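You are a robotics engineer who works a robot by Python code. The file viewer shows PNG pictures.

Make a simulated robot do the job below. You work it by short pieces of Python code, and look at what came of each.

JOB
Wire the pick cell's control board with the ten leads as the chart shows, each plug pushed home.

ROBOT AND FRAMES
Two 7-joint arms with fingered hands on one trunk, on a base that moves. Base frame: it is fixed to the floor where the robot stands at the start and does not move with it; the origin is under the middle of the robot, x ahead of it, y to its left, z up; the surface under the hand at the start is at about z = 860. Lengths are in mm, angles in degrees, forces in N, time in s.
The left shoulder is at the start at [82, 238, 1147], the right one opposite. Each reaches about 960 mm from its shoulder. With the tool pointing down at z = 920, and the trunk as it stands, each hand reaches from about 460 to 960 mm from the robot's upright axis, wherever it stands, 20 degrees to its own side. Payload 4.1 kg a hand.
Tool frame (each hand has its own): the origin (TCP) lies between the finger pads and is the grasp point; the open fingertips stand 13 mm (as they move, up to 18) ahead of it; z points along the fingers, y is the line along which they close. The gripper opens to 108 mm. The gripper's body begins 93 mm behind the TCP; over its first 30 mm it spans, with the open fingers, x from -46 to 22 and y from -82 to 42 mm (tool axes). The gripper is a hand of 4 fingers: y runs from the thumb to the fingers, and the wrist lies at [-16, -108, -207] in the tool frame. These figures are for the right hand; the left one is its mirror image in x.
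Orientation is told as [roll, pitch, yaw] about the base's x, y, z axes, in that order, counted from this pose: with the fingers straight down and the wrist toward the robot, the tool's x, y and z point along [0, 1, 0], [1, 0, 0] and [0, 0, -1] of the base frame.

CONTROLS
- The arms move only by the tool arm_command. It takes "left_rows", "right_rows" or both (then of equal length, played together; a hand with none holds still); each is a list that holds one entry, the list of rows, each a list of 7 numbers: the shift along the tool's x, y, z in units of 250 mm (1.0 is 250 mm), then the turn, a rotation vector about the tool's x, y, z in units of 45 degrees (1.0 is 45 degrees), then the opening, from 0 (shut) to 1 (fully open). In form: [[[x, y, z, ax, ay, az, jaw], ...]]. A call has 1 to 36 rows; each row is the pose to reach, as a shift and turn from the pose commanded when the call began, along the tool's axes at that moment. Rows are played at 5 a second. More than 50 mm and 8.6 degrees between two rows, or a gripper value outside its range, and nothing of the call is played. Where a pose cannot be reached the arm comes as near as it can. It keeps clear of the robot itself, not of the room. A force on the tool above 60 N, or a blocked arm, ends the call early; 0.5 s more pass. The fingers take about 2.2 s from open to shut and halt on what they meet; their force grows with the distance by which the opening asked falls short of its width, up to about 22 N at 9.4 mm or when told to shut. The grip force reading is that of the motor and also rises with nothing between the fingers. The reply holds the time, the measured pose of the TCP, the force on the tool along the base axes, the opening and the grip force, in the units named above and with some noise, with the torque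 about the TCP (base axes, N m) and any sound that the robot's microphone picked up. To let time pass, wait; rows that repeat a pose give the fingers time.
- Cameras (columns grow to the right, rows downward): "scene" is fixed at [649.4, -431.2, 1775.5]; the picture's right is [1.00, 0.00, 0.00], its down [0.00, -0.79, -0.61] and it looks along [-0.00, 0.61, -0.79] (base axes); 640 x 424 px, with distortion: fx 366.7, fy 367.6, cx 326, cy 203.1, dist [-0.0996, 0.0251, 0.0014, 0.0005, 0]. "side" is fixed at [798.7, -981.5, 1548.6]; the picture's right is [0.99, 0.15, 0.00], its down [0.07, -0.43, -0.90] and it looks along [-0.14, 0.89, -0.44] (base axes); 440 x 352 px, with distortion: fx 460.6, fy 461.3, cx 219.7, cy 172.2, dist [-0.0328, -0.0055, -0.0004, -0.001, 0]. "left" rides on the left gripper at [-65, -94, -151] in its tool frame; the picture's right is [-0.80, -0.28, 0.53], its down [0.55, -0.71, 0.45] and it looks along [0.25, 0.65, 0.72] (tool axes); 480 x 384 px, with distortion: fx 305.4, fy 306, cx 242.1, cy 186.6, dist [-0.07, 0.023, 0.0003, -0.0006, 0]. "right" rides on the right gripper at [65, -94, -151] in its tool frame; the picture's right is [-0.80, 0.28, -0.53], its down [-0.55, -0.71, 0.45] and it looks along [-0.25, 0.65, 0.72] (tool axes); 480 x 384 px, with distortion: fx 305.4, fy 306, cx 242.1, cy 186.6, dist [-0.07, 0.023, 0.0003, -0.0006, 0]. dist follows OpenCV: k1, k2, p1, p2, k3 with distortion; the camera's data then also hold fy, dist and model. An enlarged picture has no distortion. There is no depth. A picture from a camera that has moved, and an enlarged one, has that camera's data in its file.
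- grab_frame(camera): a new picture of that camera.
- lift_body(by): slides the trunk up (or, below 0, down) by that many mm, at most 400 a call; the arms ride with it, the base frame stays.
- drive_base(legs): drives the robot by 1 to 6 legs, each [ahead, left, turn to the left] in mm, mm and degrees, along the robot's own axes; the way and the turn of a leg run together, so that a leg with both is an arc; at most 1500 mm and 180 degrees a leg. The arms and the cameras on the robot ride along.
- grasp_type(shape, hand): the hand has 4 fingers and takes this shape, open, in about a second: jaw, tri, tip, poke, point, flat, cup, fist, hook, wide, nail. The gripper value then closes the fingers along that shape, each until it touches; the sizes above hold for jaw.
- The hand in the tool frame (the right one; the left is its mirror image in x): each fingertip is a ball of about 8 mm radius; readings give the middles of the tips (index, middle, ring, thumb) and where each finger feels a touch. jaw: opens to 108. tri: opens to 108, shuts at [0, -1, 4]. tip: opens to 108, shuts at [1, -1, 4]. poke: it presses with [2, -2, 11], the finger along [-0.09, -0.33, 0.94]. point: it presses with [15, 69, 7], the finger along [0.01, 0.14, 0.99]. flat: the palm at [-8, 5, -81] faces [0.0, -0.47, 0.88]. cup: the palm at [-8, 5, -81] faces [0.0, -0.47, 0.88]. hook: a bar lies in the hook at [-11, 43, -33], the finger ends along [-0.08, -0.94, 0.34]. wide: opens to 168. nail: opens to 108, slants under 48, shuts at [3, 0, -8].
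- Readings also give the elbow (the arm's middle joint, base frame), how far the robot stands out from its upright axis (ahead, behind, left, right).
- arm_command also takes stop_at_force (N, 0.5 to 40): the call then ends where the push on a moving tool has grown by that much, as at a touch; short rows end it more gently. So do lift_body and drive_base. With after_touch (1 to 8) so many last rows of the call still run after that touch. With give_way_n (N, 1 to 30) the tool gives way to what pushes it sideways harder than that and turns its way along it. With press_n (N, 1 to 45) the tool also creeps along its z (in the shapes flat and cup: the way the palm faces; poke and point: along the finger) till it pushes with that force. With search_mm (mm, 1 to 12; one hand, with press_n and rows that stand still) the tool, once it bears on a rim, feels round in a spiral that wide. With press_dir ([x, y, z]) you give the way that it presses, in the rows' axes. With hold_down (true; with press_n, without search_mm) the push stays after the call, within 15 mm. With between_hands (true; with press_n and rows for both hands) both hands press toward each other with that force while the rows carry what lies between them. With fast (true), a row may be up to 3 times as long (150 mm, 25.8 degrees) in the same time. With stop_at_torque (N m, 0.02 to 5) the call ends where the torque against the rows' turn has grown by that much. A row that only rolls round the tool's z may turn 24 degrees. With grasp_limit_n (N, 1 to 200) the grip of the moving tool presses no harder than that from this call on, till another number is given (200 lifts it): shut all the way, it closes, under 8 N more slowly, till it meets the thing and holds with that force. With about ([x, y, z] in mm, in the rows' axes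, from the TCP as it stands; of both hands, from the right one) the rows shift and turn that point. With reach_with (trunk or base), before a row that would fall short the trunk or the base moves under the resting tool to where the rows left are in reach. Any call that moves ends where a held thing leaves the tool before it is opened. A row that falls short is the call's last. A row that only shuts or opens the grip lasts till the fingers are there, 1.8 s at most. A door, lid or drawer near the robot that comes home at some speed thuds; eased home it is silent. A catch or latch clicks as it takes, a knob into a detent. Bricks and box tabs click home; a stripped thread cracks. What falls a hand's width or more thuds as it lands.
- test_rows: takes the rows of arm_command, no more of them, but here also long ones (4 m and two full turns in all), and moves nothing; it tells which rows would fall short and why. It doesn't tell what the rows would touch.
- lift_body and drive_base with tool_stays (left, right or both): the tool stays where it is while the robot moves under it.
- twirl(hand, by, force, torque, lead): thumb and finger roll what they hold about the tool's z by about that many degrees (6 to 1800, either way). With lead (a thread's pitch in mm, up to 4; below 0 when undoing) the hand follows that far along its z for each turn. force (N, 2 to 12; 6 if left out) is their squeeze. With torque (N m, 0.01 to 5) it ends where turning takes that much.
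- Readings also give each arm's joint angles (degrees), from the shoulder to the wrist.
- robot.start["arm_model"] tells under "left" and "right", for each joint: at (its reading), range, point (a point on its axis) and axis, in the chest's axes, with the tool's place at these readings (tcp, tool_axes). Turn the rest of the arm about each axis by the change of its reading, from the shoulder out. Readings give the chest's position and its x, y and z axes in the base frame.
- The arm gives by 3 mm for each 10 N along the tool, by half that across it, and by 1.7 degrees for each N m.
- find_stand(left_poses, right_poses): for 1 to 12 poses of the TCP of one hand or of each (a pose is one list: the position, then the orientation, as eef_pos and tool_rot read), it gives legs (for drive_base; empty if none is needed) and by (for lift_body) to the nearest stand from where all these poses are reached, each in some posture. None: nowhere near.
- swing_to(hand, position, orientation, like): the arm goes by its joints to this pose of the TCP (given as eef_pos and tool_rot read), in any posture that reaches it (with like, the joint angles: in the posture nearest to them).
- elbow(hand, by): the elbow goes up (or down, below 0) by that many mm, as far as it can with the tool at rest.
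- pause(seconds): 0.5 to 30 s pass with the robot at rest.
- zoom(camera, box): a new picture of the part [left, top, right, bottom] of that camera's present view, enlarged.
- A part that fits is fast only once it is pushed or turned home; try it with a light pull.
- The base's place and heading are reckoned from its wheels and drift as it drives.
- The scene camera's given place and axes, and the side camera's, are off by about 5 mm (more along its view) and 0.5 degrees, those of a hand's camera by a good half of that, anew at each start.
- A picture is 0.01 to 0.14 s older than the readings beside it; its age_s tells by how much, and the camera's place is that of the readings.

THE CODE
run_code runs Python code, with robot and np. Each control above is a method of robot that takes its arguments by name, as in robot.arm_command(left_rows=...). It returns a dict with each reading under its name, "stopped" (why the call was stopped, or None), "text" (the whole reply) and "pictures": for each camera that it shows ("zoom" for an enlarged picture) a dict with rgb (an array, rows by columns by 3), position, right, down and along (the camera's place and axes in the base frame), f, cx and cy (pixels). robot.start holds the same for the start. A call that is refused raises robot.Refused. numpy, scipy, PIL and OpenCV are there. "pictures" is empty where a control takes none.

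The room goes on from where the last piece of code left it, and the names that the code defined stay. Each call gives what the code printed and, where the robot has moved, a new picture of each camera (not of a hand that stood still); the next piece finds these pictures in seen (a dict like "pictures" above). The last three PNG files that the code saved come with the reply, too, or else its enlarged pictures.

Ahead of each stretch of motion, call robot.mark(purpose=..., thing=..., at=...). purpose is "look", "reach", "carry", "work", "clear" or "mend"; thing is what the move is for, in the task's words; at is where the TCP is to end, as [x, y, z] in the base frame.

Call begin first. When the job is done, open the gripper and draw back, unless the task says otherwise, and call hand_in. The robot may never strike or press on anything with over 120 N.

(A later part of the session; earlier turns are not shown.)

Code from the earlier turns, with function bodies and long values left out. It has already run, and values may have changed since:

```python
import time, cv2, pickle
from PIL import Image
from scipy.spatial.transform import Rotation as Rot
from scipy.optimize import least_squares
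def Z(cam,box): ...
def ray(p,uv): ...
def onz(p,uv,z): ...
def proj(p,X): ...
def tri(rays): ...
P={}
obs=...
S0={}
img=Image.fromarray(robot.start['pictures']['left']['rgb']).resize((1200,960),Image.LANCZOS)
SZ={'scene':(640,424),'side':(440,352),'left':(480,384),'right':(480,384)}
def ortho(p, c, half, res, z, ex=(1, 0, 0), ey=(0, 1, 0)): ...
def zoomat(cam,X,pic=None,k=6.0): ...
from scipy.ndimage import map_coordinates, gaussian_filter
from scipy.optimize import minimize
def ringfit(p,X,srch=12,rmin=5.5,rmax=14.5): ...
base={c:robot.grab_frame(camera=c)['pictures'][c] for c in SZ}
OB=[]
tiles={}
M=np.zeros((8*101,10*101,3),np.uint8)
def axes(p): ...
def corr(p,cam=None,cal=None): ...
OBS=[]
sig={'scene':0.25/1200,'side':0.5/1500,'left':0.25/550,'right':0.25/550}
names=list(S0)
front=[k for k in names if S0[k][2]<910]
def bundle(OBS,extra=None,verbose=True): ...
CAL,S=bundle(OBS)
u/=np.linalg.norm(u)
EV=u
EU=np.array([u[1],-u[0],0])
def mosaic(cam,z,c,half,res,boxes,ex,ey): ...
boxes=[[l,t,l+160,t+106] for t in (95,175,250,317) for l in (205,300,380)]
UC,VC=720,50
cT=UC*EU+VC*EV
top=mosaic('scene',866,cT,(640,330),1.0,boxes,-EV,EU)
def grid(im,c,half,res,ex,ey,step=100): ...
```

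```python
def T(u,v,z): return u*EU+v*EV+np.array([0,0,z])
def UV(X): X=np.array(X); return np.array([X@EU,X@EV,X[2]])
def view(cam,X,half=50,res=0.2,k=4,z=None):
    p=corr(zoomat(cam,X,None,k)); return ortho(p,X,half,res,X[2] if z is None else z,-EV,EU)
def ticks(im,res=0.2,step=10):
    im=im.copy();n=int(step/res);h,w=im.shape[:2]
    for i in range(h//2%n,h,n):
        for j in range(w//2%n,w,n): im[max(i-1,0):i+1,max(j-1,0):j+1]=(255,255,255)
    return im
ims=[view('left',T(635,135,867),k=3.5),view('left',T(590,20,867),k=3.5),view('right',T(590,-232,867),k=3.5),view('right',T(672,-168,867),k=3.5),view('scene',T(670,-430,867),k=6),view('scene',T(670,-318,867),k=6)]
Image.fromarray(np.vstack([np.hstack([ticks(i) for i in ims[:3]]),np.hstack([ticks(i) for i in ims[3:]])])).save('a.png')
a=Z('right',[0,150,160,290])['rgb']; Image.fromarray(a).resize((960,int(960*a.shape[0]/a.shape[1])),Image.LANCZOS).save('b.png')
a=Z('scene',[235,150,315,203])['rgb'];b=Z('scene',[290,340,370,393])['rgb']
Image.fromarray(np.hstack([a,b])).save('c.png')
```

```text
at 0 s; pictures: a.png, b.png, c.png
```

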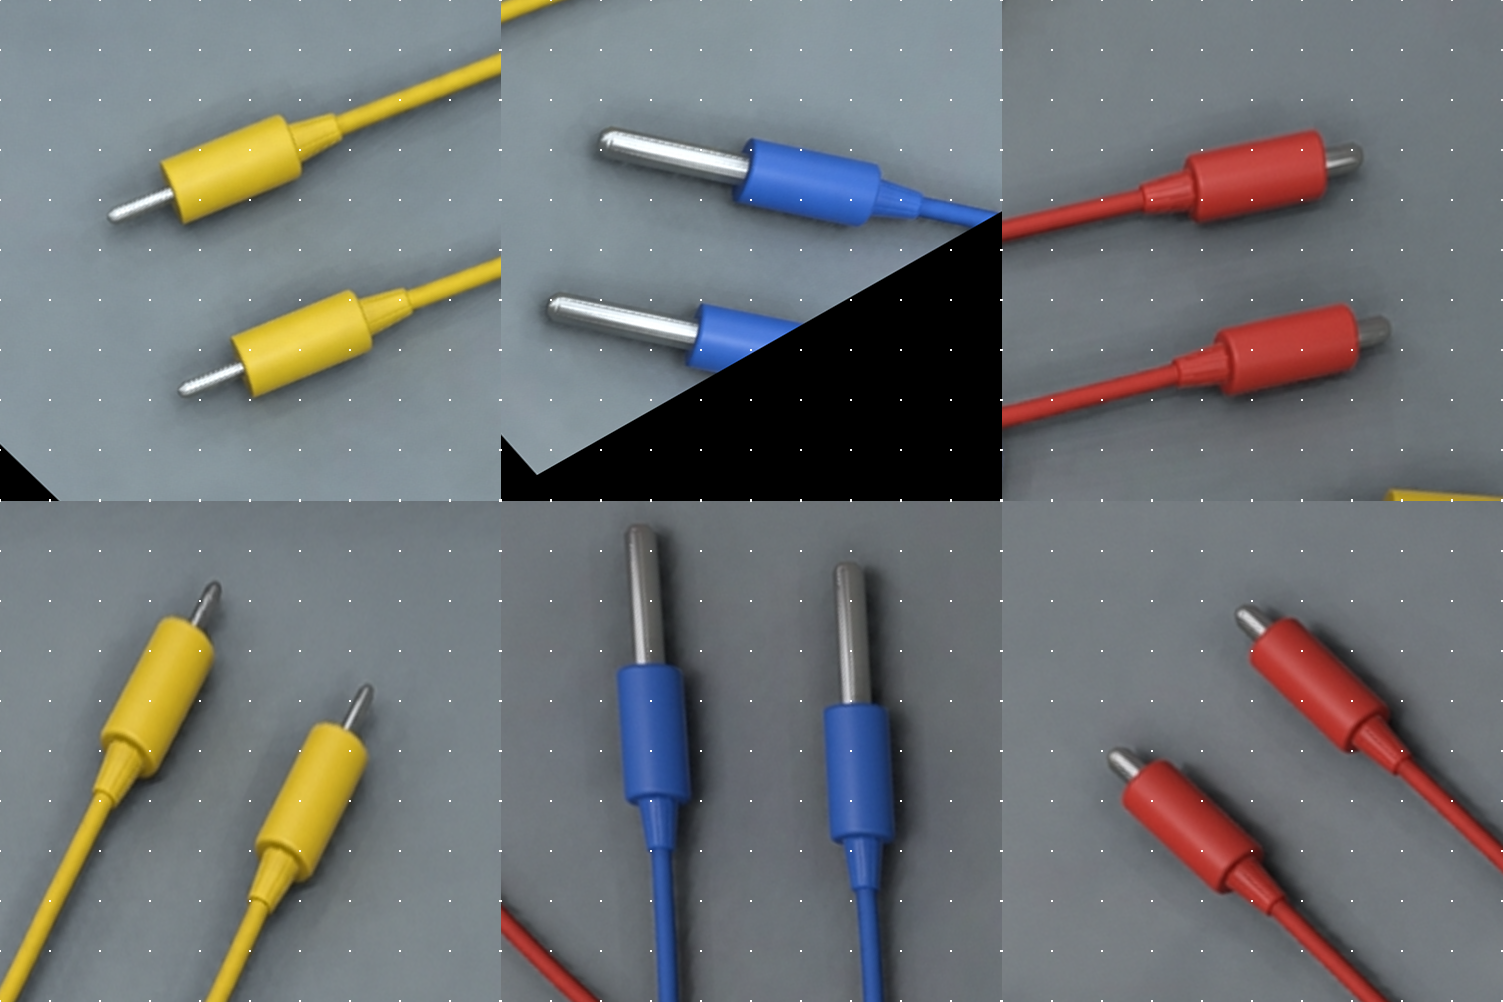

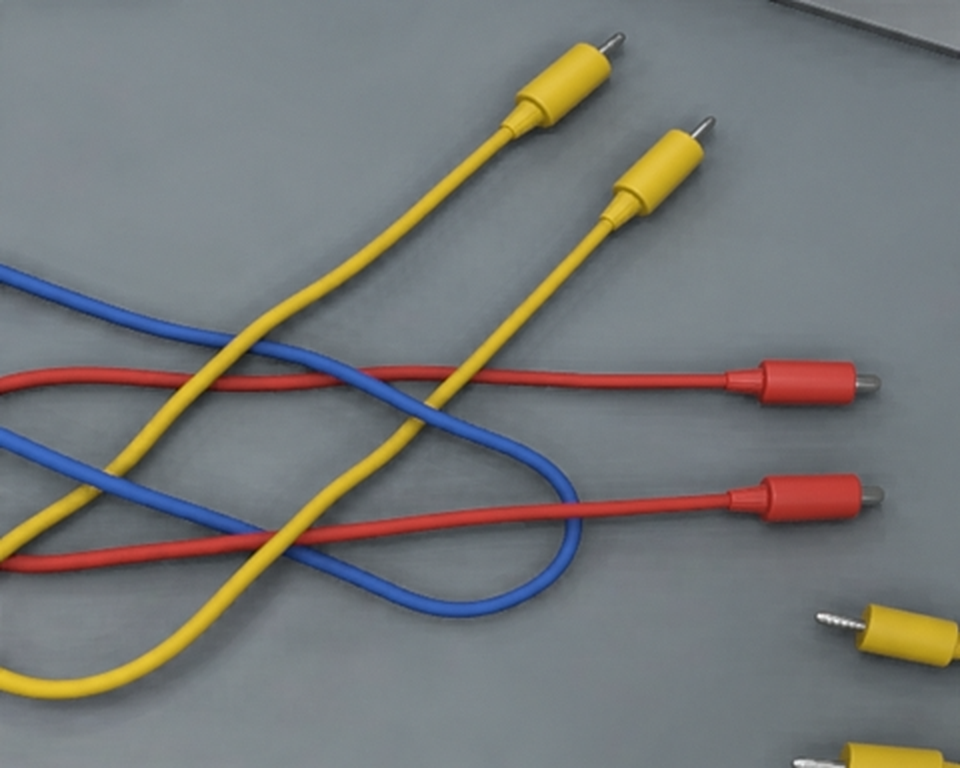

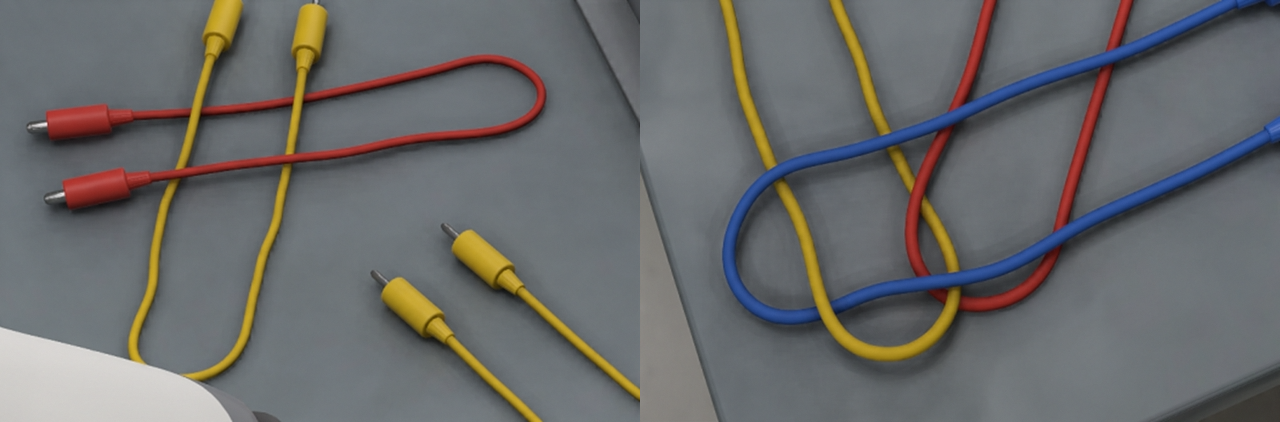

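```python
AM=robot.start['arm_model']
R0=np.array([[0,1,0],[1,0,0],[0,0,-1.]]).T
def rpy2R(r): return Rot.from_euler('xyz',r,degrees=True).as_matrix()@R0
def R2rpy(R): return Rot.from_matrix(R@R0.T).as_euler('xyz',degrees=True)
def rod(a,t):
    K=np.array([[0,-a[2],a[1]],[a[2],0,-a[0]],[-a[1],a[0],0]]);return np.eye(3)+np.sin(t)*K+(1-np.cos(t))*K@K
for h in AM:
    m=AM[h];m['_ax']=[np.array(a)/np.linalg.norm(a) for a in m['axis']];m['_pt']=[np.array(a,float) for a in m['point']]
    U_,_,V_=np.linalg.svd(np.array(m['tool_axes']).T);m['_R']=U_@V_
def fk(h,q):
    m=AM[h];R=np.eye(3);t=np.zeros(3);ax=[];pt=[]
    for i in range(7):
        a=m['_ax'][i];p=m['_pt'][i]
        ax.append(R@a);pt.append(R@p+t)
        Ri=rod(a,np.radians(q[i]-m['at'][i])); t=R@(p-Ri@p)+t; R=R@Ri
    return R@np.array(m['tcp'])+t,R@m['_R'],np.array(ax),np.array(pt)
def ik(h,p,R,q0,it=60,center=0.0):
    # p,R in chest frame
    rg=np.array(AM[h]['range']);lo,hi=rg[:,0]+3,rg[:,1]-3;q=np.clip(np.array(q0,float),lo,hi);mid=(lo+hi)/2;hw=(hi-lo)/2
    for k in range(it):
        pp,RR,ax,pt=fk(h,q)
        e=np.r_[(p-pp)/300,Rot.from_matrix(R@RR.T).as_rotvec()]
        if np.linalg.norm(e)<1e-3 and (center==0 or k>it//2): break
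        J=np.r_[np.cross(ax,pp-pt).T/300,ax.T]
        w=np.ones(7)
        for rep in range(2):
            Jw=J*w; Ji=Jw.T@np.linalg.inv(Jw@Jw.T+0.002*np.eye(6)); dq=Ji@e
            if center and k<it-8:
                s=(q-mid)/hw; g=-center*s**5; dq=dq+(np.eye(7)-Ji@Jw)@(g*w)
            bl=((q<=lo)&(dq<0))|((q>=hi)&(dq>0))
            if not bl.any():break
            w[bl]=0
        dq=np.degrees(dq*w);mx=np.abs(dq).max()
        if mx>15:dq*=15/mx
        q=np.clip(q+dq,lo,hi)
    pp,RR,ax,pt=fk(h,q)
    err=np.linalg.norm(p-pp)+300*np.linalg.norm(Rot.from_matrix(R@RR.T).as_rotvec())
    return q,err,np.min(np.minimum(q-rg[:,0],rg[:,1]-q)),pt
for h in AM:
    p,R,ax,pt=fk(h,AM[h]['at']);print(p,pt[5],R.T@(pt[5]-p),R.T@ax[6])
SG={'right':1,'left':-1}
def dirv(deg): # table angle: 0=+u, 90=+v
    return np.cos(np.radians(deg))*EU+np.sin(np.radians(deg))*EV
DOWN=np.array([0,0,-1.])
def Rpick(h,ang,al=45,sg=1):
    # pin direction ang; plug axis in the tool: (s*sin al,0,cos al)
    d=dirv(ang);s=SG[h]*sg;a=np.radians(al)
    z=np.cos(a)*d+np.sin(a)*DOWN; x=s*(np.sin(a)*d-np.cos(a)*DOWN)
    return np.c_[x,np.cross(z,x),z]
def Rins(h,ang,al=45,sg=1):
    # ang: table direction in which the fingers point (hand leans the opposite way)
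    d=dirv(ang);s=SG[h]*sg;a=np.radians(al)
    z=np.cos(a)*DOWN+np.sin(a)*d; x=s*(np.sin(a)*DOWN-np.cos(a)*d)
    return np.c_[x,np.cross(z,x),z]
def chest(u,v,hd,z=1141): return T(u,v,z),np.c_[dirv(hd),dirv(hd+90),[0,0,1]]
def reach(h,p,R,ch,q0=None):
    c,A=ch; return ik(h,A.T@(p-c),A.T@R,AM[h]['at'] if q0 is None else q0,it=50,center=0.3)
t0=time.time()
for st in [(0,0,-21.4),(130,0,0)]:
  ch=chest(*st);print('stand',st)
  for h in ['right']:
    for sg in (1,-1):
      for nm,pos in [('pick',T(600,-250,868)),('pick',T(600,0,868)),('pick',T(600,250,868))]:
        out=[]
        for ang in range(-180,180,30):
            q,e,mg,pt=reach(h,pos,Rpick(h,ang,45,sg),ch);out.append('%4d'%mg if e<3 else '   .')
        print(h,sg,nm,UV(pos),''.join(out))
      for k in ['BELT','TILE','CL_P','IN_A']:
        out=[]
        for ang in range(-180,180,30):
            q,e,mg,pt=reach(h,S[k]+[0,0,18],Rins(h,ang,45,sg),ch);out.append('%4d'%mg if e<3 else '   .')
        print(h,sg,'ins %-24s'%k,''.join(out))
print(time.time()-t0)
```

```text
[512.7 385.1 -23.6] [403.3 400.9 182.8] [  16.16 -108.24 -206.98] [ 0.  -0.6 -0.8]
[509.4 -42.7  31. ] [400.  -59.5 237.3] [ -16.24 -108.23 -206.96] [0.  0.6 0.8]
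stand (0, 0, -21.4)
right 1 pick [ 600. -250.  868.]    .   .   .   .   .   3   .  30  30  40  47  15
right 1 pick [600.   0. 868.]    .   .   .   .   .   .   .  13  30  41  41  23
right 1 pick [600. 250. 868.]    .   .   .   .   .   .   .   .   3  12  12   .
right 1 ins BELT                        .   .   .   .   .   .   .   .   .   .   .   .
right 1 ins TILE                        .   .   .   .   .   .   .   .   .   .   .   .
right 1 ins CL_P                        .   .   .   .   .   .   .   .   .   .   .   .
right 1 ins IN_A                        .   .   .   .  14  28  24   .   .   .   .   .
right -1 pick [ 600. -250.  868.]    .   9  20  23  31  28  34  37  33   .   .   .
right -1 pick [600.   0. 868.]    .   .   .  10  23  36  39  35  38   .   .   .
right -1 pick [600. 250. 868.]    .   .   .   .   .   .  11  13   .   .   .   .
right -1 ins BELT                        .   .   .   .   .   .   .  21   .   .   .   .
right -1 ins TILE                        .   .   .   .   .   .   .   .   .   .   .   .
right -1 ins CL_P                        .   .   .   .   .   .   .   .   .   .   .   .
right -1 ins IN_A                        .   .   .   .   .   .   3  15  27  29   .   .
stand (130, 0, 0)
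right 1 pick [ 600. -250.  868.]   22  12  11   .   .   3  12   .   .   4  20  36
right 1 pick [600.   0. 868.]   34  17   6   .   .   .   .   4   8   4  12  29
right 1 pick [600. 250. 868.]   23   .   .   .   .   .   .   .  10  28  34  39
right 1 ins BELT                        .   .  20  30  42  41  52  33   .   .   .   .
right 1 ins TILE                        .   .   .  24  36  44  45  33  19   .   .   .
right 1 ins CL_P                        .   .   .   .   .  26  36  30   .   .   .   .
right 1 ins IN_A                        .   .  14  23  26  26  27  27  41  14   .   .
right -1 pick [ 600. -250.  868.]   16  19  12   .   3   .   .   8  25  12   5  16
right -1 pick [600.   0. 868.]    9  13  21  25  11   7   3   4  17  26   .   7
right -1 pick [600. 250. 868.]    .   .   .   .   6  18  31  32  35  36   .   .
right -1 ins BELT                        .   .   .   .   6   .  18  40  45  62   .   .
right -1 ins TILE                        .   .   .   .   .   3   .  21  44  51  53   .
right -1 ins CL_P                        .   .   .   .   .   .   .  10  24  35  26   .
right -1 ins IN_A                        .   .   .   .   .   .   .  13  26  30  47  34
7.289793252944946
at 0 s; pictures: none, as the robot has not moved
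```

```python
robot.mark(purpose='reach',thing='plugs of the leads',at=[517,-39,1170])
r=robot.grasp_type(shape='tip',hand='right')
r=robot.grasp_type(shape='tip',hand='left')
print(r['text'])
a=zoomat('scene',[480,-39,1220],None,3.5)['rgb'];b=zoomat('side',[480,-39,1220],None,3.0)['rgb'];c=zoomat('side',[490,388,1160],None,4.5)['rgb'];d=zoomat('scene',[490,388,1160],None,5)['rgb']
def mont(ims,W=640,cols=2):
    ims=[np.array(Image.fromarray(i).resize((W,int(W*i.shape[0]/i.shape[1])),Image.LANCZOS)) for i in ims]
    H=max(i.shape[0] for i in ims);ims=[np.pad(i,((0,H-i.shape[0]),(0,0),(0,0))) for i in ims]
    while len(ims)%cols: ims.append(ims[0]*0)
    return np.vstack([np.hstack(ims[i:i+cols]) for i in range(0,len(ims),cols)])
def save(im,n='a.png'): Image.fromarray(im).save(n)
save(mont([a,b,d,c]))
```

```text
t: 2.0
left_eef_pos: [521.4, 388.2, 1113.9]
left_tool_rot: [-0.1, 0.1, 0.0]
left_ft_force: [0.0, -0.7, 0.7]
left_torque: [-0.01, -0.01, -0.01]
left_opening: 100.4
left_finger_force: 0.2
left_shape: tip
left_fingertips: [[-0.6, 60.9, 2.7], [10.0, -2.8, -47.6], [26.8, -7.8, -56.7], [6.5, -60.3, 2.4]]
left_joint angles: [34.3, 87.9, -3.5, 133.4, 80.8, -88.4, 53.2]
left_elbow: [181.7, 607.6, 1168.0]
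right_eef_pos: [517.6, -39.1, 1170.2]
right_tool_rot: [-0.1, 0.0, 0.1]
right_ft_force: [-0.1, -0.5, 0.7]
right_torque: [-0.01, 0.02, 0.05]
right_opening: 99.9
right_finger_force: 0.1
right_shape: tip
right_fingertips: [[1.0, 61.4, 3.1], [-10.3, -3.9, -51.1], [-27.1, -6.9, -59.3], [-7.7, -60.4, 1.6]]
right_joint angles: [103.1, 52.5, -60.6, 131.5, 83.3, -100.1, 100.1]
right_elbow: [408.7, -395.5, 1313.5]
trunk travel left (down, up): [-650.0, 290.0]
robot x, y, heading: [0.9, 0.7, -0.2]
stands out: [591.0, 289.0, 684.0, 462.0]
chest position: [3.7, 1.5, 1141.4]
chest axes: [[1.0, 0.0, -0.0033], [0.0, 1.0, -0.0013], [0.0033, 0.0013, 1.0]]
at 4 s; pictures: scene, right, left, side, a.png
```

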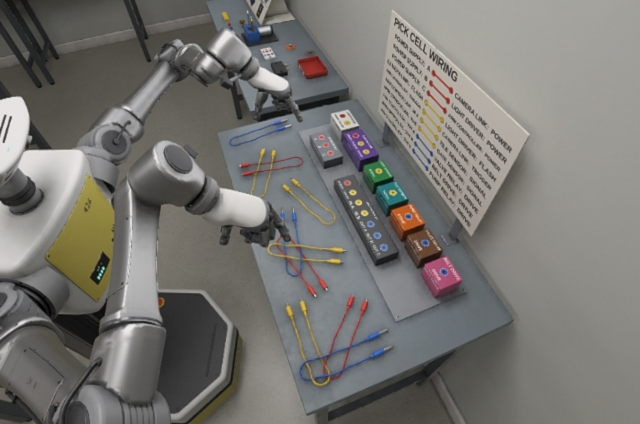

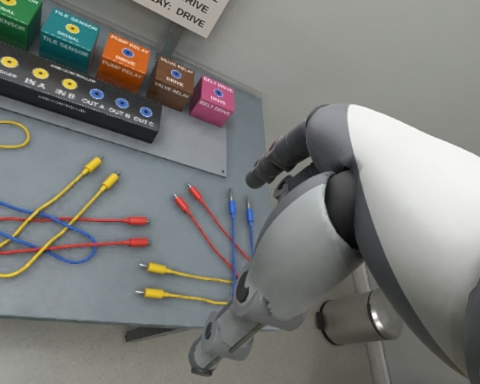

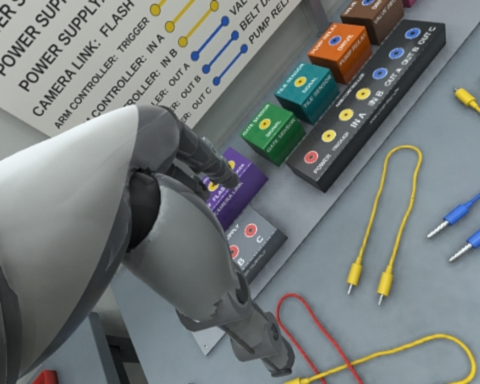

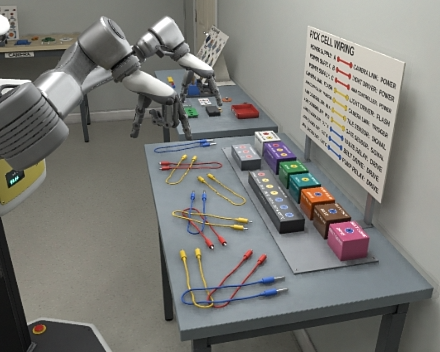

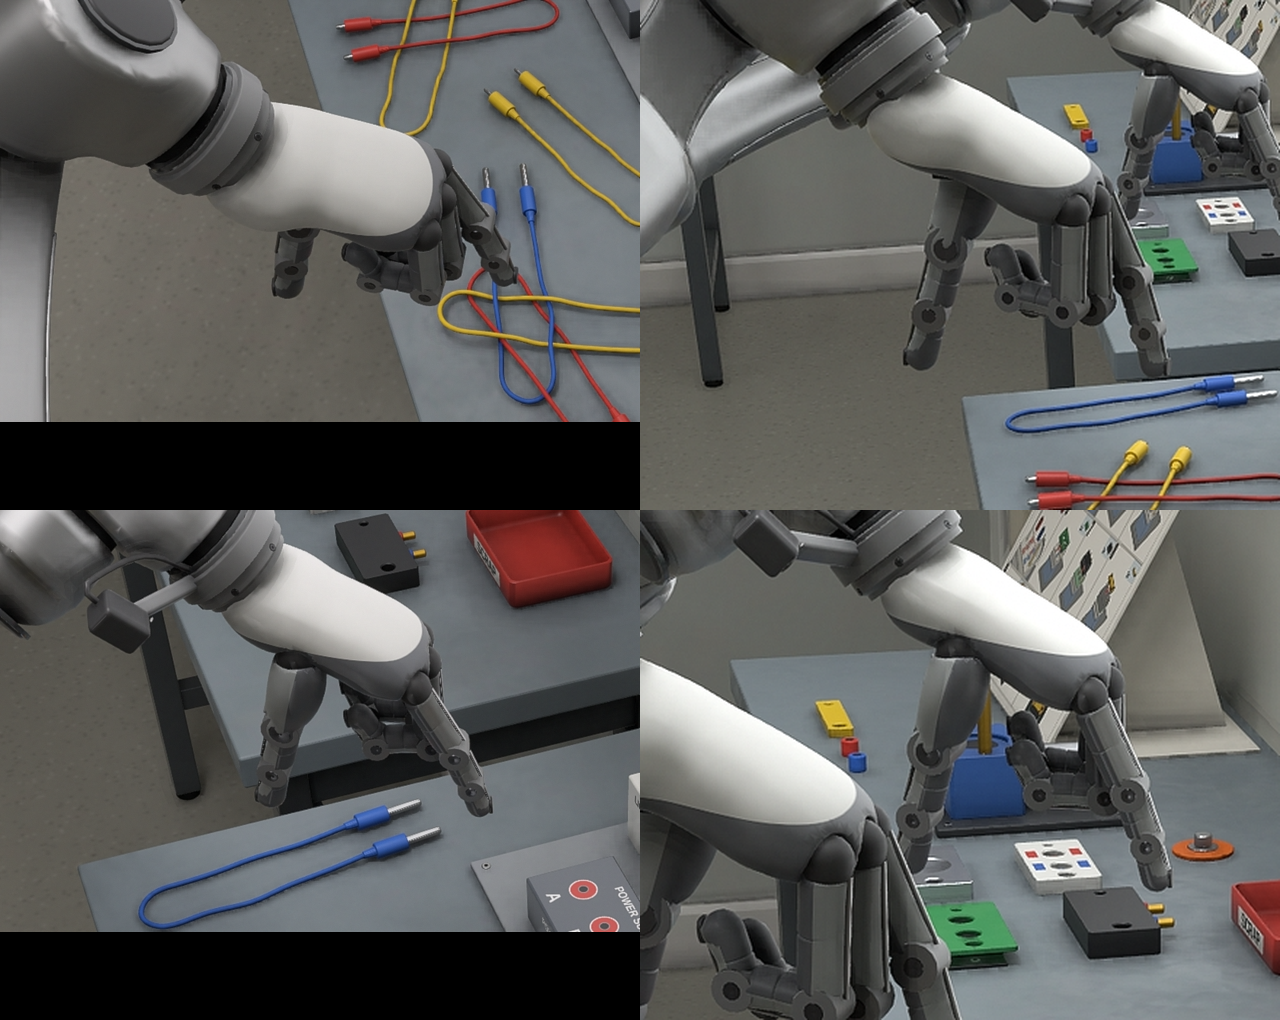

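```python
def state():
    return robot.test_rows(right_rows=[[[0,0,0,0,0,0,1]]])
LAST=r
def pose(h,r=None):
    r=r or LAST; return np.array(r[h+'_eef_pos']),rpy2R(r[h+'_tool_rot'])
pR,RR=pose('right');pL,RL=pose('left')
H={}
H['a']=corr(zoomat('scene',pR+[0,-20,35],None,6));H['b']=corr(zoomat('side',pR+[0,-20,35],None,4.5))
H['c']=corr(zoomat('scene',pL+[0,0,35],None,6));H['d']=corr(zoomat('side',pL+[0,0,35],None,6))
def up(p,W=1000):
    q=dict(p);s=W/p['rgb'].shape[1];q['rgb']=np.array(Image.fromarray(p['rgb']).resize((W,int(round(s*p['rgb'].shape[0]))),Image.LANCZOS))
    q['f']=p['f']*s;q['cx']=(p['cx']+.5)*s-.5;q['cy']=(p['cy']+.5)*s-.5
    if 'fy' in p:q['fy']=p['fy']*s
    return q
def dots(p,X,col=(255,0,0),r=3,im=None):
    im=p['rgb'].copy() if im is None else im
    for u,v in np.atleast_2d(proj(p,X)): cv2.circle(im,(int(round(u)),int(round(v))),r,col,-1)
    return im
for k in H:H[k]=up(H[k])
ft=lambda h,r=None:(pose(h,r)[0]+np.array((r or LAST)[h+'_fingertips'])@pose(h,r)[1].T)
save(dots(H['a'],ft('right')),'a.png');save(dots(H['b'],ft('right')),'b.png');save(mont([dots(H['c'],ft('left')),dots(H['d'],ft('left'))],800),'c.png')
```

```text
at 8 s; pictures: a.png, b.png, c.png
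```

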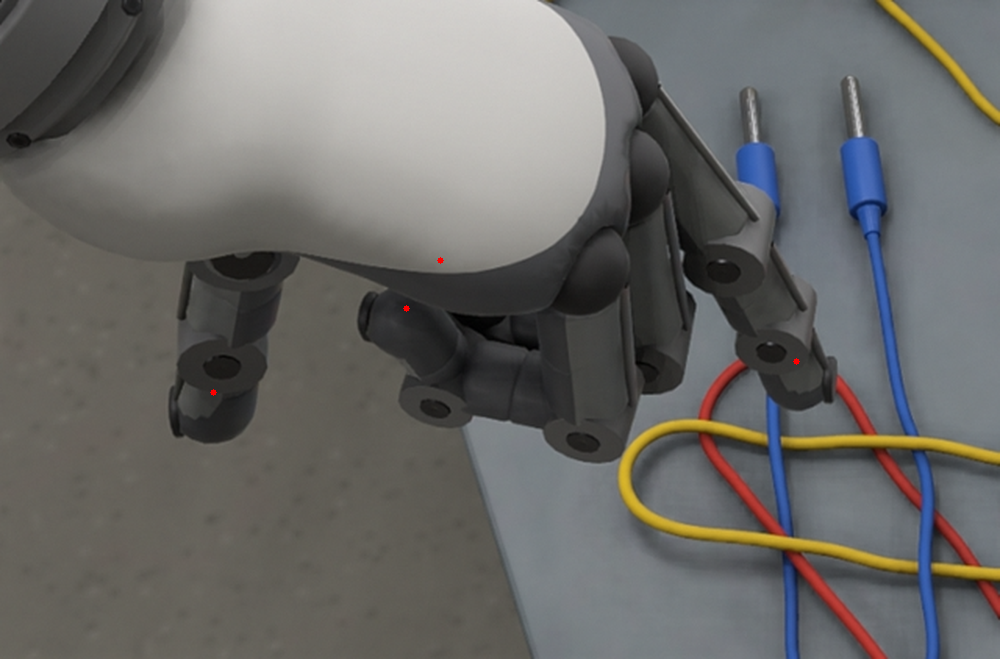

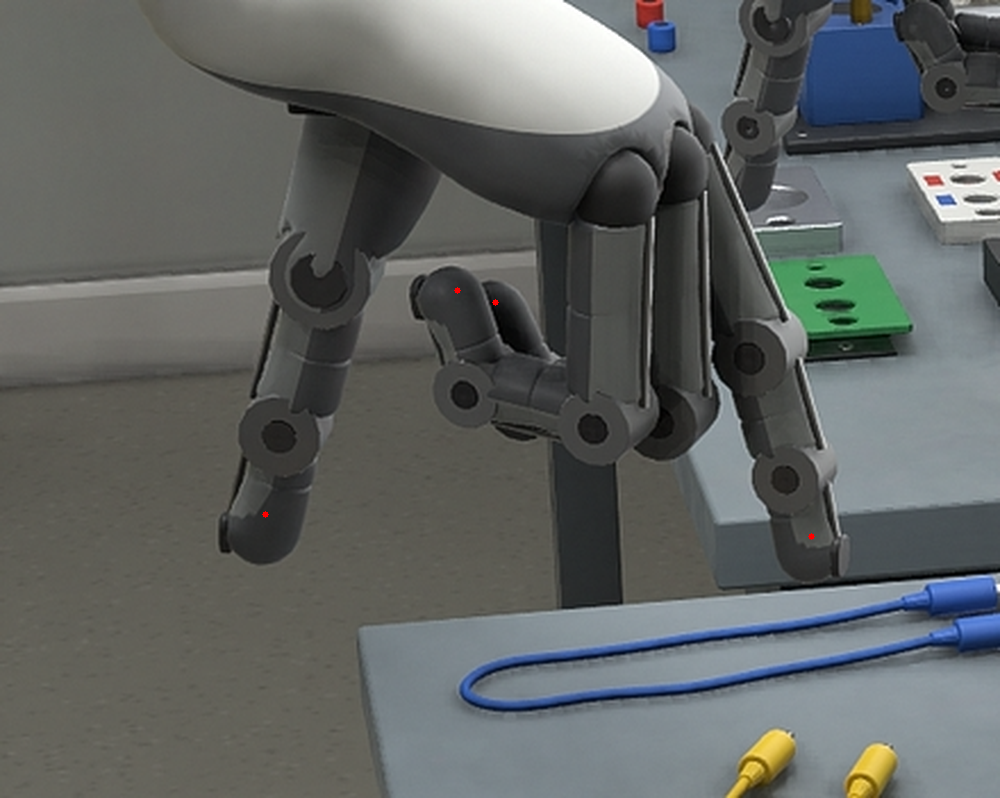

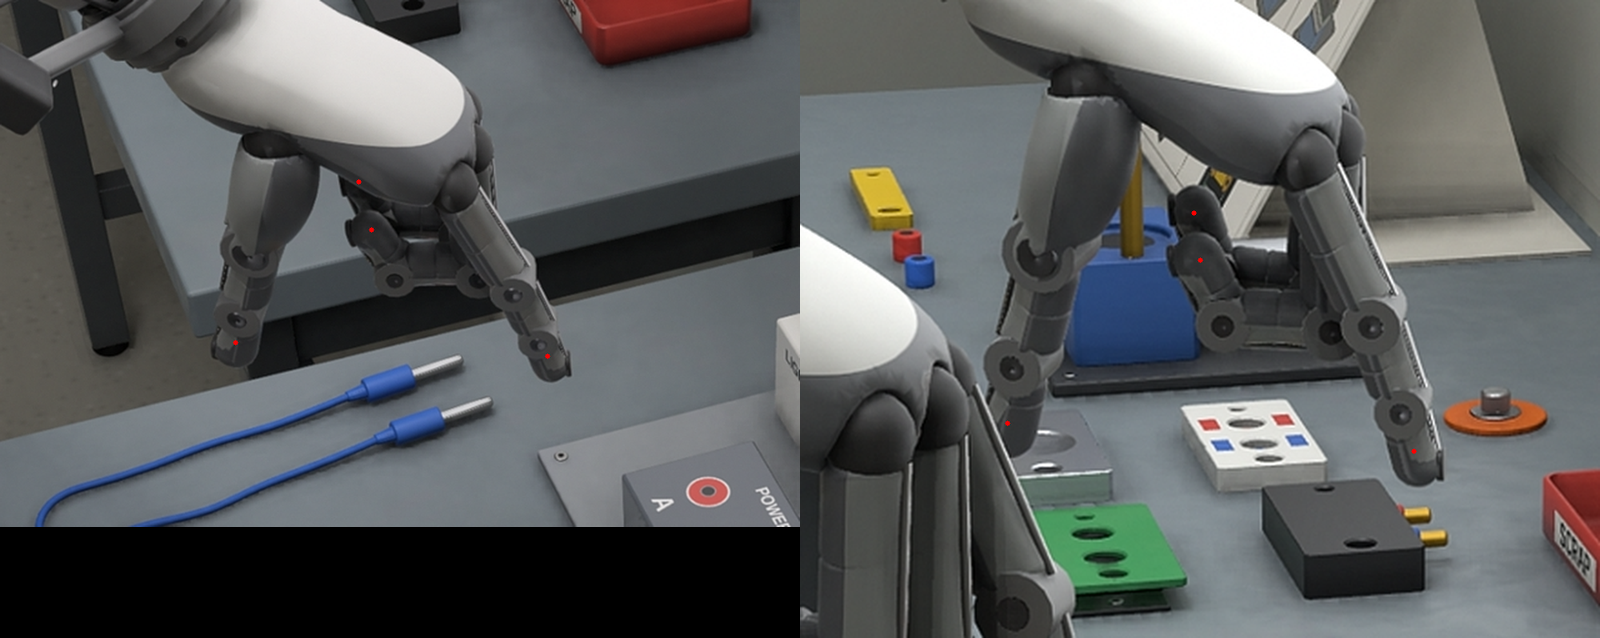

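```python
for n,a,b in [('ringPIP',(582,441),(592,429)),('ringDIP',(434,407),(463,396)),('midPIP',(646,372),(658,426)),('idxPIP',(722,270),(749,357)),('idxDIP',(770,352),(785,481)),('thIP',(221,367),(281,436)),('thMCP',(245,255),(322,285)),('thtip',(215,405),(265,528)),('idxtip',(795,376),(808,550)),('ringMCP',(590,270),(618,187)),('ringtip',(400,320),(450,298))]:
    X,e=tri([ray(H['a'],a),ray(H['b'],b)]);print(n,RR.T@(X-pR),e)
s=1000/800
for n,a,b in [('L idxPIP',(513,295),(1372-800,327)),('L idxDIP',(538,345),(1400-800,414)),('L thIP',(237,320),(1011-800,371)),('L midDIP',(394,281),(1221-800,327))]:
    X,e=tri([ray(H['c'],np.array(a)*s),ray(H['d'],np.array(b)*s)]);print(n,RL.T@(X-pL),e)
print(r['right_fingertips'],r['left_fingertips'])
# base outline
for uv in [(205,290),(240,335),(232,385),(160,290)]: print(onz(corr(base['scene'],'scene'),uv,300),onz(corr(base['scene'],'scene'),uv,250))
# chart corners
for a,b in [((392,10),(307,26)),((529,133),(405,62)),((470,235),(381,202)),((380,109),(301,126))]:
    X,e=tri([ray(corr(base['scene'],'scene'),a),ray(corr(base['side'],'side'),b)]);print('chart',UV(X),e)
save(mont([Z('scene',[130,250,390,423])['rgb'],Z('side',[0,180,215,352])['rgb']],800))
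```

```text
ringPIP [-42.25  25.21 -35.32] [0.06, 0.06]
ringDIP [-36.87  -3.86 -39.16] [0.19, 0.19]
midPIP [-22.79  34.82 -29.56] [0.56, 0.56]
idxPIP [ -4.85  50.29 -39.68] [0.08, 0.08]
idxDIP [ -6.83  57.75 -12.42] [0.08, 0.08]
thIP [-15.08 -52.81 -19.68] [0.2, 0.2]
thMCP [-10.44 -42.06 -53.1 ] [0.11, 0.11]
thtip [ -9.09 -60.33   4.53] [0.09, 0.09]
idxtip [-1.26 61.12  5.61] [0.05, 0.05]
ringMCP [-36.74  32.33 -86.39] [0.46, 0.46]
ringtip [-28.86  -8.07 -57.93] [0.09, 0.09]
L idxPIP [-14.64  51.03 -37.24] [0.16, 0.16]
L idxDIP [-11.3   58.63 -11.35] [0.01, 0.01]
L thIP [ -3.65 -55.88 -16.37] [0.22, 0.22]
L midDIP [  1.93   4.72 -30.52] [0.08, 0.08]
[[1.0, 61.4, 3.1], [-10.3, -3.9, -51.1], [-27.1, -6.9, -59.3], [-7.7, -60.4, 1.6]] [[-0.6, 60.9, 2.7], [10.0, -2.8, -47.6], [26.8, -7.8, -56.7], [6.5, -60.3, 2.4]]
[134.44 239.91 300.  ] [116.89 262.5  250.  ]
[313.94  46.38 300.  ] [302.48  62.4  250.  ]
[ 307.46 -143.77  300.  ] [ 295.78 -134.19  250.  ]
[-66.89 236.23 300.  ] [-91.26 258.69 250.  ]
chart [1008.41  267.53 1316.85] [1.6, 1.6]
chart [1013.55 -288.62 1317.72] [0.38, 0.38]
chart [1012.21 -287.57  956.93] [2.28, 2.28]
chart [1015.06  267.86  966.26] [1.66, 1.66]
at 10 s; pictures: a.png
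```

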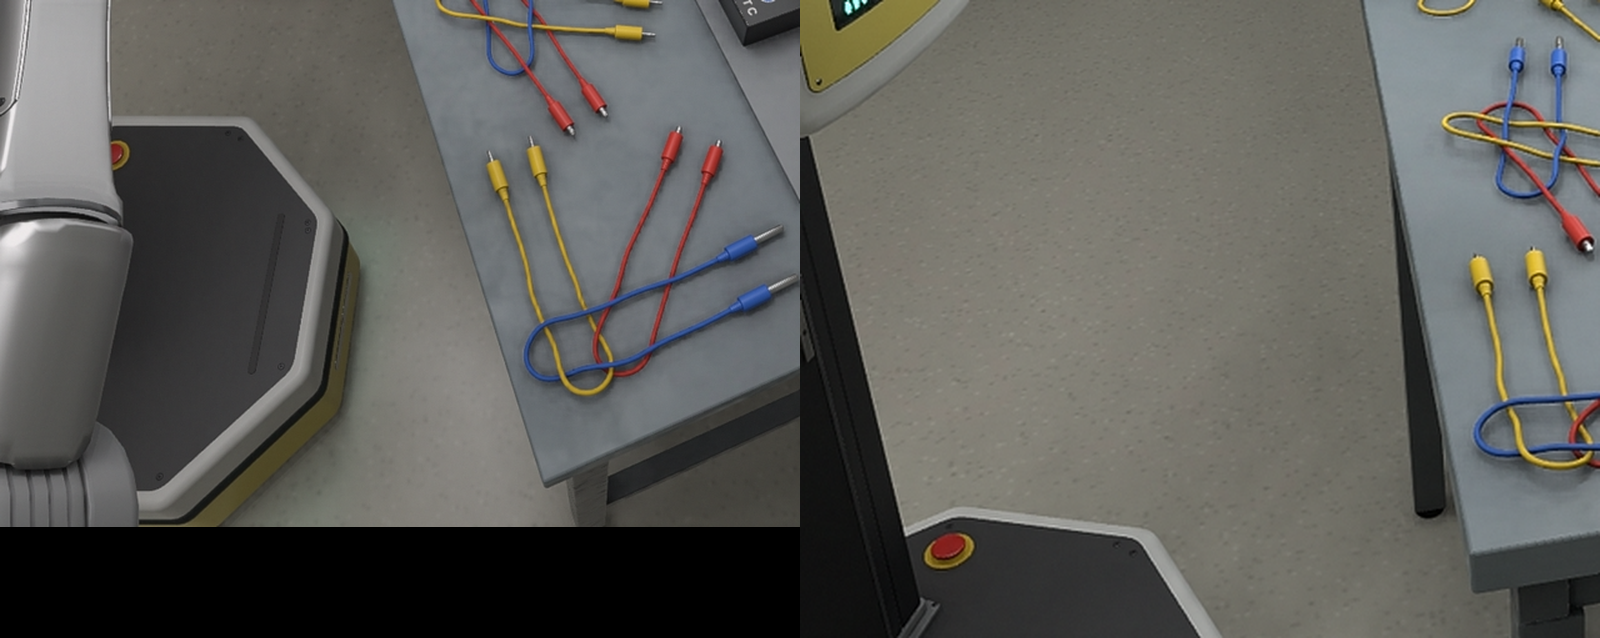

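```python
AL=52
PK={'B1':(687,430,2),'R1':(513,255,175),'Y1':(607,304,70),'Y2':(635,133,112),'B2':(588,13,78),'Y3':(673,-167,-28),'R2':(588,-232,-79),'R3':(670,-318,45),'B3':(670,-431,2),'Y4':(516,-273,88)}
SEED={'right':[AM['right']['at'],[34,88,-3,110,81,-60,53],[60,40,-30,90,60,-40,0],[70,70,-60,90,0,-40,100]],'left':[AM['left']['at'],[103,52,-60,120,83,-80,100],[60,40,-30,90,60,-40,0],[70,70,-60,90,0,-40,100]]}
def best(h,p,R,ch,ns=2):
    b=(-1,None)
    for q0 in SEED[h][:ns]:
        q,e,mg,pt=reach(h,p,R,ch,q0)
        if e<3 and mg>b[0]: b=(mg,q)
    return b
t0=time.time()
for st in [(130,300,0,1141),(130,300,0,1230),(130,200,0,1200),(130,200,15,1200),(100,300,-10,1200),(160,150,0,1250)]:
    ch=chest(*st);print('stand',st)
    for h in ('right','left'):
        print(' ',h,'pick',{k:int(best(h,T(u,v,868),Rpick(h,a,AL),ch)[0]) for k,(u,v,a) in PK.items() if k in('B1','R1','Y1','Y2','B2','Y3')})
        for ang in (0,-30,-60):
            print(' ',h,'ins',ang*SG[h],{k:int(best(h,S[k]+[0,0,18],Rins(h,ang*SG[h],AL),ch,1)[0]) for k in('LD_P','CL_P','CL_T','GATE','TILE','PS_A','AC_P','IN_B')})
print(time.time()-t0)
```

```text
stand (130, 300, 0, 1141)
  right pick {'B1': -1, 'R1': 20, 'Y1': 7, 'Y2': 12, 'B2': 3, 'Y3': -1}
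  right ins 0 {'LD_P': 49, 'CL_P': 43, 'CL_T': 42, 'GATE': 43, 'TILE': 38, 'PS_A': 27, 'AC_P': 26, 'IN_B': 37}
  right ins -30 {'LD_P': 51, 'CL_P': 42, 'CL_T': 39, 'GATE': 38, 'TILE': 41, 'PS_A': 27, 'AC_P': 20, 'IN_B': 26}
  right ins -60 {'LD_P': 32, 'CL_P': 32, 'CL_T': 35, 'GATE': 41, 'TILE': 42, 'PS_A': 23, 'AC_P': 22, 'IN_B': 23}
  left pick {'B1': -1, 'R1': 30, 'Y1': -1, 'Y2': -1, 'B2': -1, 'Y3': -1}
  left ins 0 {'LD_P': 44, 'CL_P': 52, 'CL_T': 41, 'GATE': 29, 'TILE': 9, 'PS_A': 29, 'AC_P': 32, 'IN_B': 14}
  left ins 30 {'LD_P': 46, 'CL_P': 43, 'CL_T': 31, 'GATE': 16, 'TILE': -1, 'PS_A': 33, 'AC_P': 22, 'IN_B': -1}
  left ins 60 {'LD_P': 29, 'CL_P': 30, 'CL_T': 13, 'GATE': -1, 'TILE': -1, 'PS_A': 20, 'AC_P': 3, 'IN_B': -1}
stand (130, 300, 0, 1230)
  right pick {'B1': -1, 'R1': 27, 'Y1': 16, 'Y2': 19, 'B2': 9, 'Y3': 18}
  right ins 0 {'LD_P': 56, 'CL_P': 52, 'CL_T': 52, 'GATE': 56, 'TILE': 54, 'PS_A': 36, 'AC_P': 37, 'IN_B': 47}
  right ins -30 {'LD_P': 48, 'CL_P': 49, 'CL_T': 46, 'GATE': 46, 'TILE': 50, 'PS_A': 35, 'AC_P': 28, 'IN_B': 35}
  right ins -60 {'LD_P': 34, 'CL_P': 35, 'CL_T': 38, 'GATE': 45, 'TILE': 49, 'PS_A': 21, 'AC_P': 30, 'IN_B': 31}
  left pick {'B1': 10, 'R1': 37, 'Y1': -1, 'Y2': -1, 'B2': -1, 'Y3': -1}
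  left ins 0 {'LD_P': 50, 'CL_P': 48, 'CL_T': 38, 'GATE': 24, 'TILE': -1, 'PS_A': 36, 'AC_P': 28, 'IN_B': 9}
  left ins 30 {'LD_P': 52, 'CL_P': 39, 'CL_T': 27, 'GATE': 9, 'TILE': -1, 'PS_A': 41, 'AC_P': 17, 'IN_B': -1}
  left ins 60 {'LD_P': 32, 'CL_P': 25, 'CL_T': 4, 'GATE': -1, 'TILE': -1, 'PS_A': 18, 'AC_P': -1, 'IN_B': -1}
stand (130, 200, 0, 1200)
  right pick {'B1': -1, 'R1': 29, 'Y1': 24, 'Y2': 16, 'B2': 4, 'Y3': 3}
  right ins 0 {'LD_P': 47, 'CL_P': 53, 'CL_T': 49, 'GATE': 48, 'TILE': 51, 'PS_A': 39, 'AC_P': 30, 'IN_B': 35}
  right ins -30 {'LD_P': 35, 'CL_P': 51, 'CL_T': 47, 'GATE': 43, 'TILE': 43, 'PS_A': 40, 'AC_P': 25, 'IN_B': 26}
  right ins -60 {'LD_P': 18, 'CL_P': 33, 'CL_T': 33, 'GATE': 36, 'TILE': 43, 'PS_A': 24, 'AC_P': 23, 'IN_B': 26}
  left pick {'B1': -1, 'R1': 29, 'Y1': -1, 'Y2': 3, 'B2': -1, 'Y3': -1}
  left ins 0 {'LD_P': 44, 'CL_P': 49, 'CL_T': 51, 'GATE': 40, 'TILE': 26, 'PS_A': 27, 'AC_P': 42, 'IN_B': 26}
  left ins 30 {'LD_P': 44, 'CL_P': 52, 'CL_T': 42, 'GATE': 30, 'TILE': 13, 'PS_A': 29, 'AC_P': 33, 'IN_B': 15}
  left ins 60 {'LD_P': 32, 'CL_P': 30, 'CL_T': 29, 'GATE': 10, 'TILE': -1, 'PS_A': 17, 'AC_P': 20, 'IN_B': -1}
stand (130, 200, 15, 1200)
  right pick {'B1': -1, 'R1': 17, 'Y1': 15, 'Y2': 8, 'B2': 3, 'Y3': 12}
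  right ins 0 {'LD_P': 48, 'CL_P': 40, 'CL_T': 38, 'GATE': 38, 'TILE': 43, 'PS_A': 27, 'AC_P': 16, 'IN_B': 19}
  right ins -30 {'LD_P': 46, 'CL_P': 40, 'CL_T': 34, 'GATE': 31, 'TILE': 33, 'PS_A': 29, 'AC_P': 15, 'IN_B': 16}
  right ins -60 {'LD_P': 27, 'CL_P': 25, 'CL_T': 27, 'GATE': 31, 'TILE': 33, 'PS_A': 18, 'AC_P': 17, 'IN_B': 16}
  left pick {'B1': -1, 'R1': 37, 'Y1': -1, 'Y2': -1, 'B2': -1, 'Y3': -1}
  left ins 0 {'LD_P': 55, 'CL_P': 42, 'CL_T': 32, 'GATE': 19, 'TILE': -1, 'PS_A': 39, 'AC_P': 25, 'IN_B': 8}
  left ins 30 {'LD_P': 46, 'CL_P': 33, 'CL_T': 23, 'GATE': 8, 'TILE': -1, 'PS_A': 42, 'AC_P': 16, 'IN_B': -1}
  left ins 60 {'LD_P': 35, 'CL_P': 20, 'CL_T': 4, 'GATE': -1, 'TILE': -1, 'PS_A': 26, 'AC_P': -1, 'IN_B': -1}
stand (100, 300, -10, 1200)
  right pick {'B1': -1, 'R1': 39, 'Y1': 22, 'Y2': 29, 'B2': 14, 'Y3': 17}
  right ins 0 {'LD_P': 42, 'CL_P': 48, 'CL_T': 45, 'GATE': 42, 'TILE': 42, 'PS_A': 47, 'AC_P': 46, 'IN_B': 50}
  right ins -30 {'LD_P': 33, 'CL_P': 47, 'CL_T': 57, 'GATE': 59, 'TILE': 61, 'PS_A': 46, 'AC_P': 38, 'IN_B': 43}
  right ins -60 {'LD_P': 16, 'CL_P': 34, 'CL_T': 45, 'GATE': 52, 'TILE': 59, 'PS_A': 30, 'AC_P': 38, 'IN_B': 41}
  left pick {'B1': 3, 'R1': 31, 'Y1': -1, 'Y2': -1, 'B2': -1, 'Y3': -1}
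  left ins 0 {'LD_P': 45, 'CL_P': 53, 'CL_T': 50, 'GATE': 38, 'TILE': 20, 'PS_A': 31, 'AC_P': 42, 'IN_B': 24}
  left ins 30 {'LD_P': 47, 'CL_P': 51, 'CL_T': 40, 'GATE': 26, 'TILE': -1, 'PS_A': 34, 'AC_P': 31, 'IN_B': 6}
  left ins 60 {'LD_P': 29, 'CL_P': 30, 'CL_T': 24, 'GATE': -1, 'TILE': -1, 'PS_A': 16, 'AC_P': 14, 'IN_B': -1}
stand (160, 150, 0, 1250)
  right pick {'B1': -1, 'R1': 33, 'Y1': 26, 'Y2': 18, 'B2': 7, 'Y3': 10}
  right ins 0 {'LD_P': 39, 'CL_P': 54, 'CL_T': 50, 'GATE': 48, 'TILE': 49, 'PS_A': 44, 'AC_P': 31, 'IN_B': 33}
  right ins -30 {'LD_P': 27, 'CL_P': 43, 'CL_T': 50, 'GATE': 44, 'TILE': 41, 'PS_A': 37, 'AC_P': 28, 'IN_B': 25}
  right ins -60 {'LD_P': 5, 'CL_P': 29, 'CL_T': 30, 'GATE': 32, 'TILE': 37, 'PS_A': 22, 'AC_P': 18, 'IN_B': 27}
  left pick {'B1': 20, 'R1': 26, 'Y1': -1, 'Y2': 10, 'B2': -1, 'Y3': -1}
  left ins 0 {'LD_P': 41, 'CL_P': 44, 'CL_T': 49, 'GATE': 45, 'TILE': 33, 'PS_A': 25, 'AC_P': 41, 'IN_B': 31}
  left ins 30 {'LD_P': 41, 'CL_P': 46, 'CL_T': 47, 'GATE': 36, 'TILE': 22, 'PS_A': 27, 'AC_P': 36, 'IN_B': 20}
  left ins 60 {'LD_P': 34, 'CL_P': 29, 'CL_T': 29, 'GATE': 21, 'TILE': -1, 'PS_A': 17, 'AC_P': 17, 'IN_B': 3}
6.1445207595825195
at 10 s; pictures: none, as the robot has not moved
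```

```python
def leg_to(u,v,hd,r=None):
    x,y,th=(r or LAST)['robot x, y, heading'];tg=T(u,v,0)[:2];tth=np.degrees(np.arctan2(EU[1],EU[0]))+hd
    d=tg-np.array([x,y]);dth=tth-th;a=np.radians(th+dth/2)
    k=1 if abs(dth)<.01 else np.radians(dth/2)/np.sin(np.radians(dth/2))
    return [float(k*(np.cos(a)*d[0]+np.sin(a)*d[1])),float(k*(-np.sin(a)*d[0]+np.cos(a)*d[1])),float(dth)]
leg=leg_to(110,200,-10);print(leg)
robot.mark(purpose='reach',thing='yellow lead',at=[545,290,1240])
r=robot.drive_base(legs=[leg]);print(r['stopped'])
r=robot.lift_body(by=60);LAST=r
print(r['text'])
```

```text
[50.47884893185601, 222.17328900331046, 11.61617421780507]
None
t: 14.3
left_eef_pos: [459.6, 711.7, 1175.0]
left_tool_rot: [-0.2, 0.2, 11.4]
left_ft_force: [-0.2, -0.5, -0.8]
left_torque: [-0.01, 0.01, 0.02]
left_opening: 100.4
left_finger_force: 0.0
left_shape: tip
left_fingertips: [[-0.6, 60.9, 2.7], [8.6, -3.6, -49.9], [27.2, -8.1, -60.4], [6.5, -60.3, 2.4]]
left_joint angles: [34.1, 87.8, -3.4, 133.6, 80.8, -88.5, 53.2]
left_elbow: [81.9, 861.8, 1228.7]
right_eef_pos: [542.0, 293.0, 1229.4]
right_tool_rot: [-0.2, 0.1, 11.4]
right_ft_force: [0.6, 0.9, -0.5]
right_torque: [0.01, 0.02, 0.02]
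right_opening: 99.9
right_finger_force: 0.1
right_shape: tip
right_fingertips: [[1.0, 61.4, 3.1], [-10.3, -3.9, -51.1], [-27.1, -6.9, -59.3], [-7.7, -60.4, 1.6]]
right_joint angles: [102.9, 52.5, -60.6, 131.6, 83.1, -100.1, 100.1]
right_elbow: [503.9, -78.2, 1372.5]
trunk travel left (down, up): [-710.0, 230.0]
robot x, y, heading: [23.6, 231.8, 11.6]
stands out: [591.0, 289.0, 685.0, 462.0]
chest position: [29.4, 232.4, 1203.0]
chest axes: [[0.9803, 0.1973, -0.0036], [-0.1973, 0.9803, -0.0013], [0.0032, 0.002, 1.0]]
at 14 s; pictures: scene, right, left, side
```

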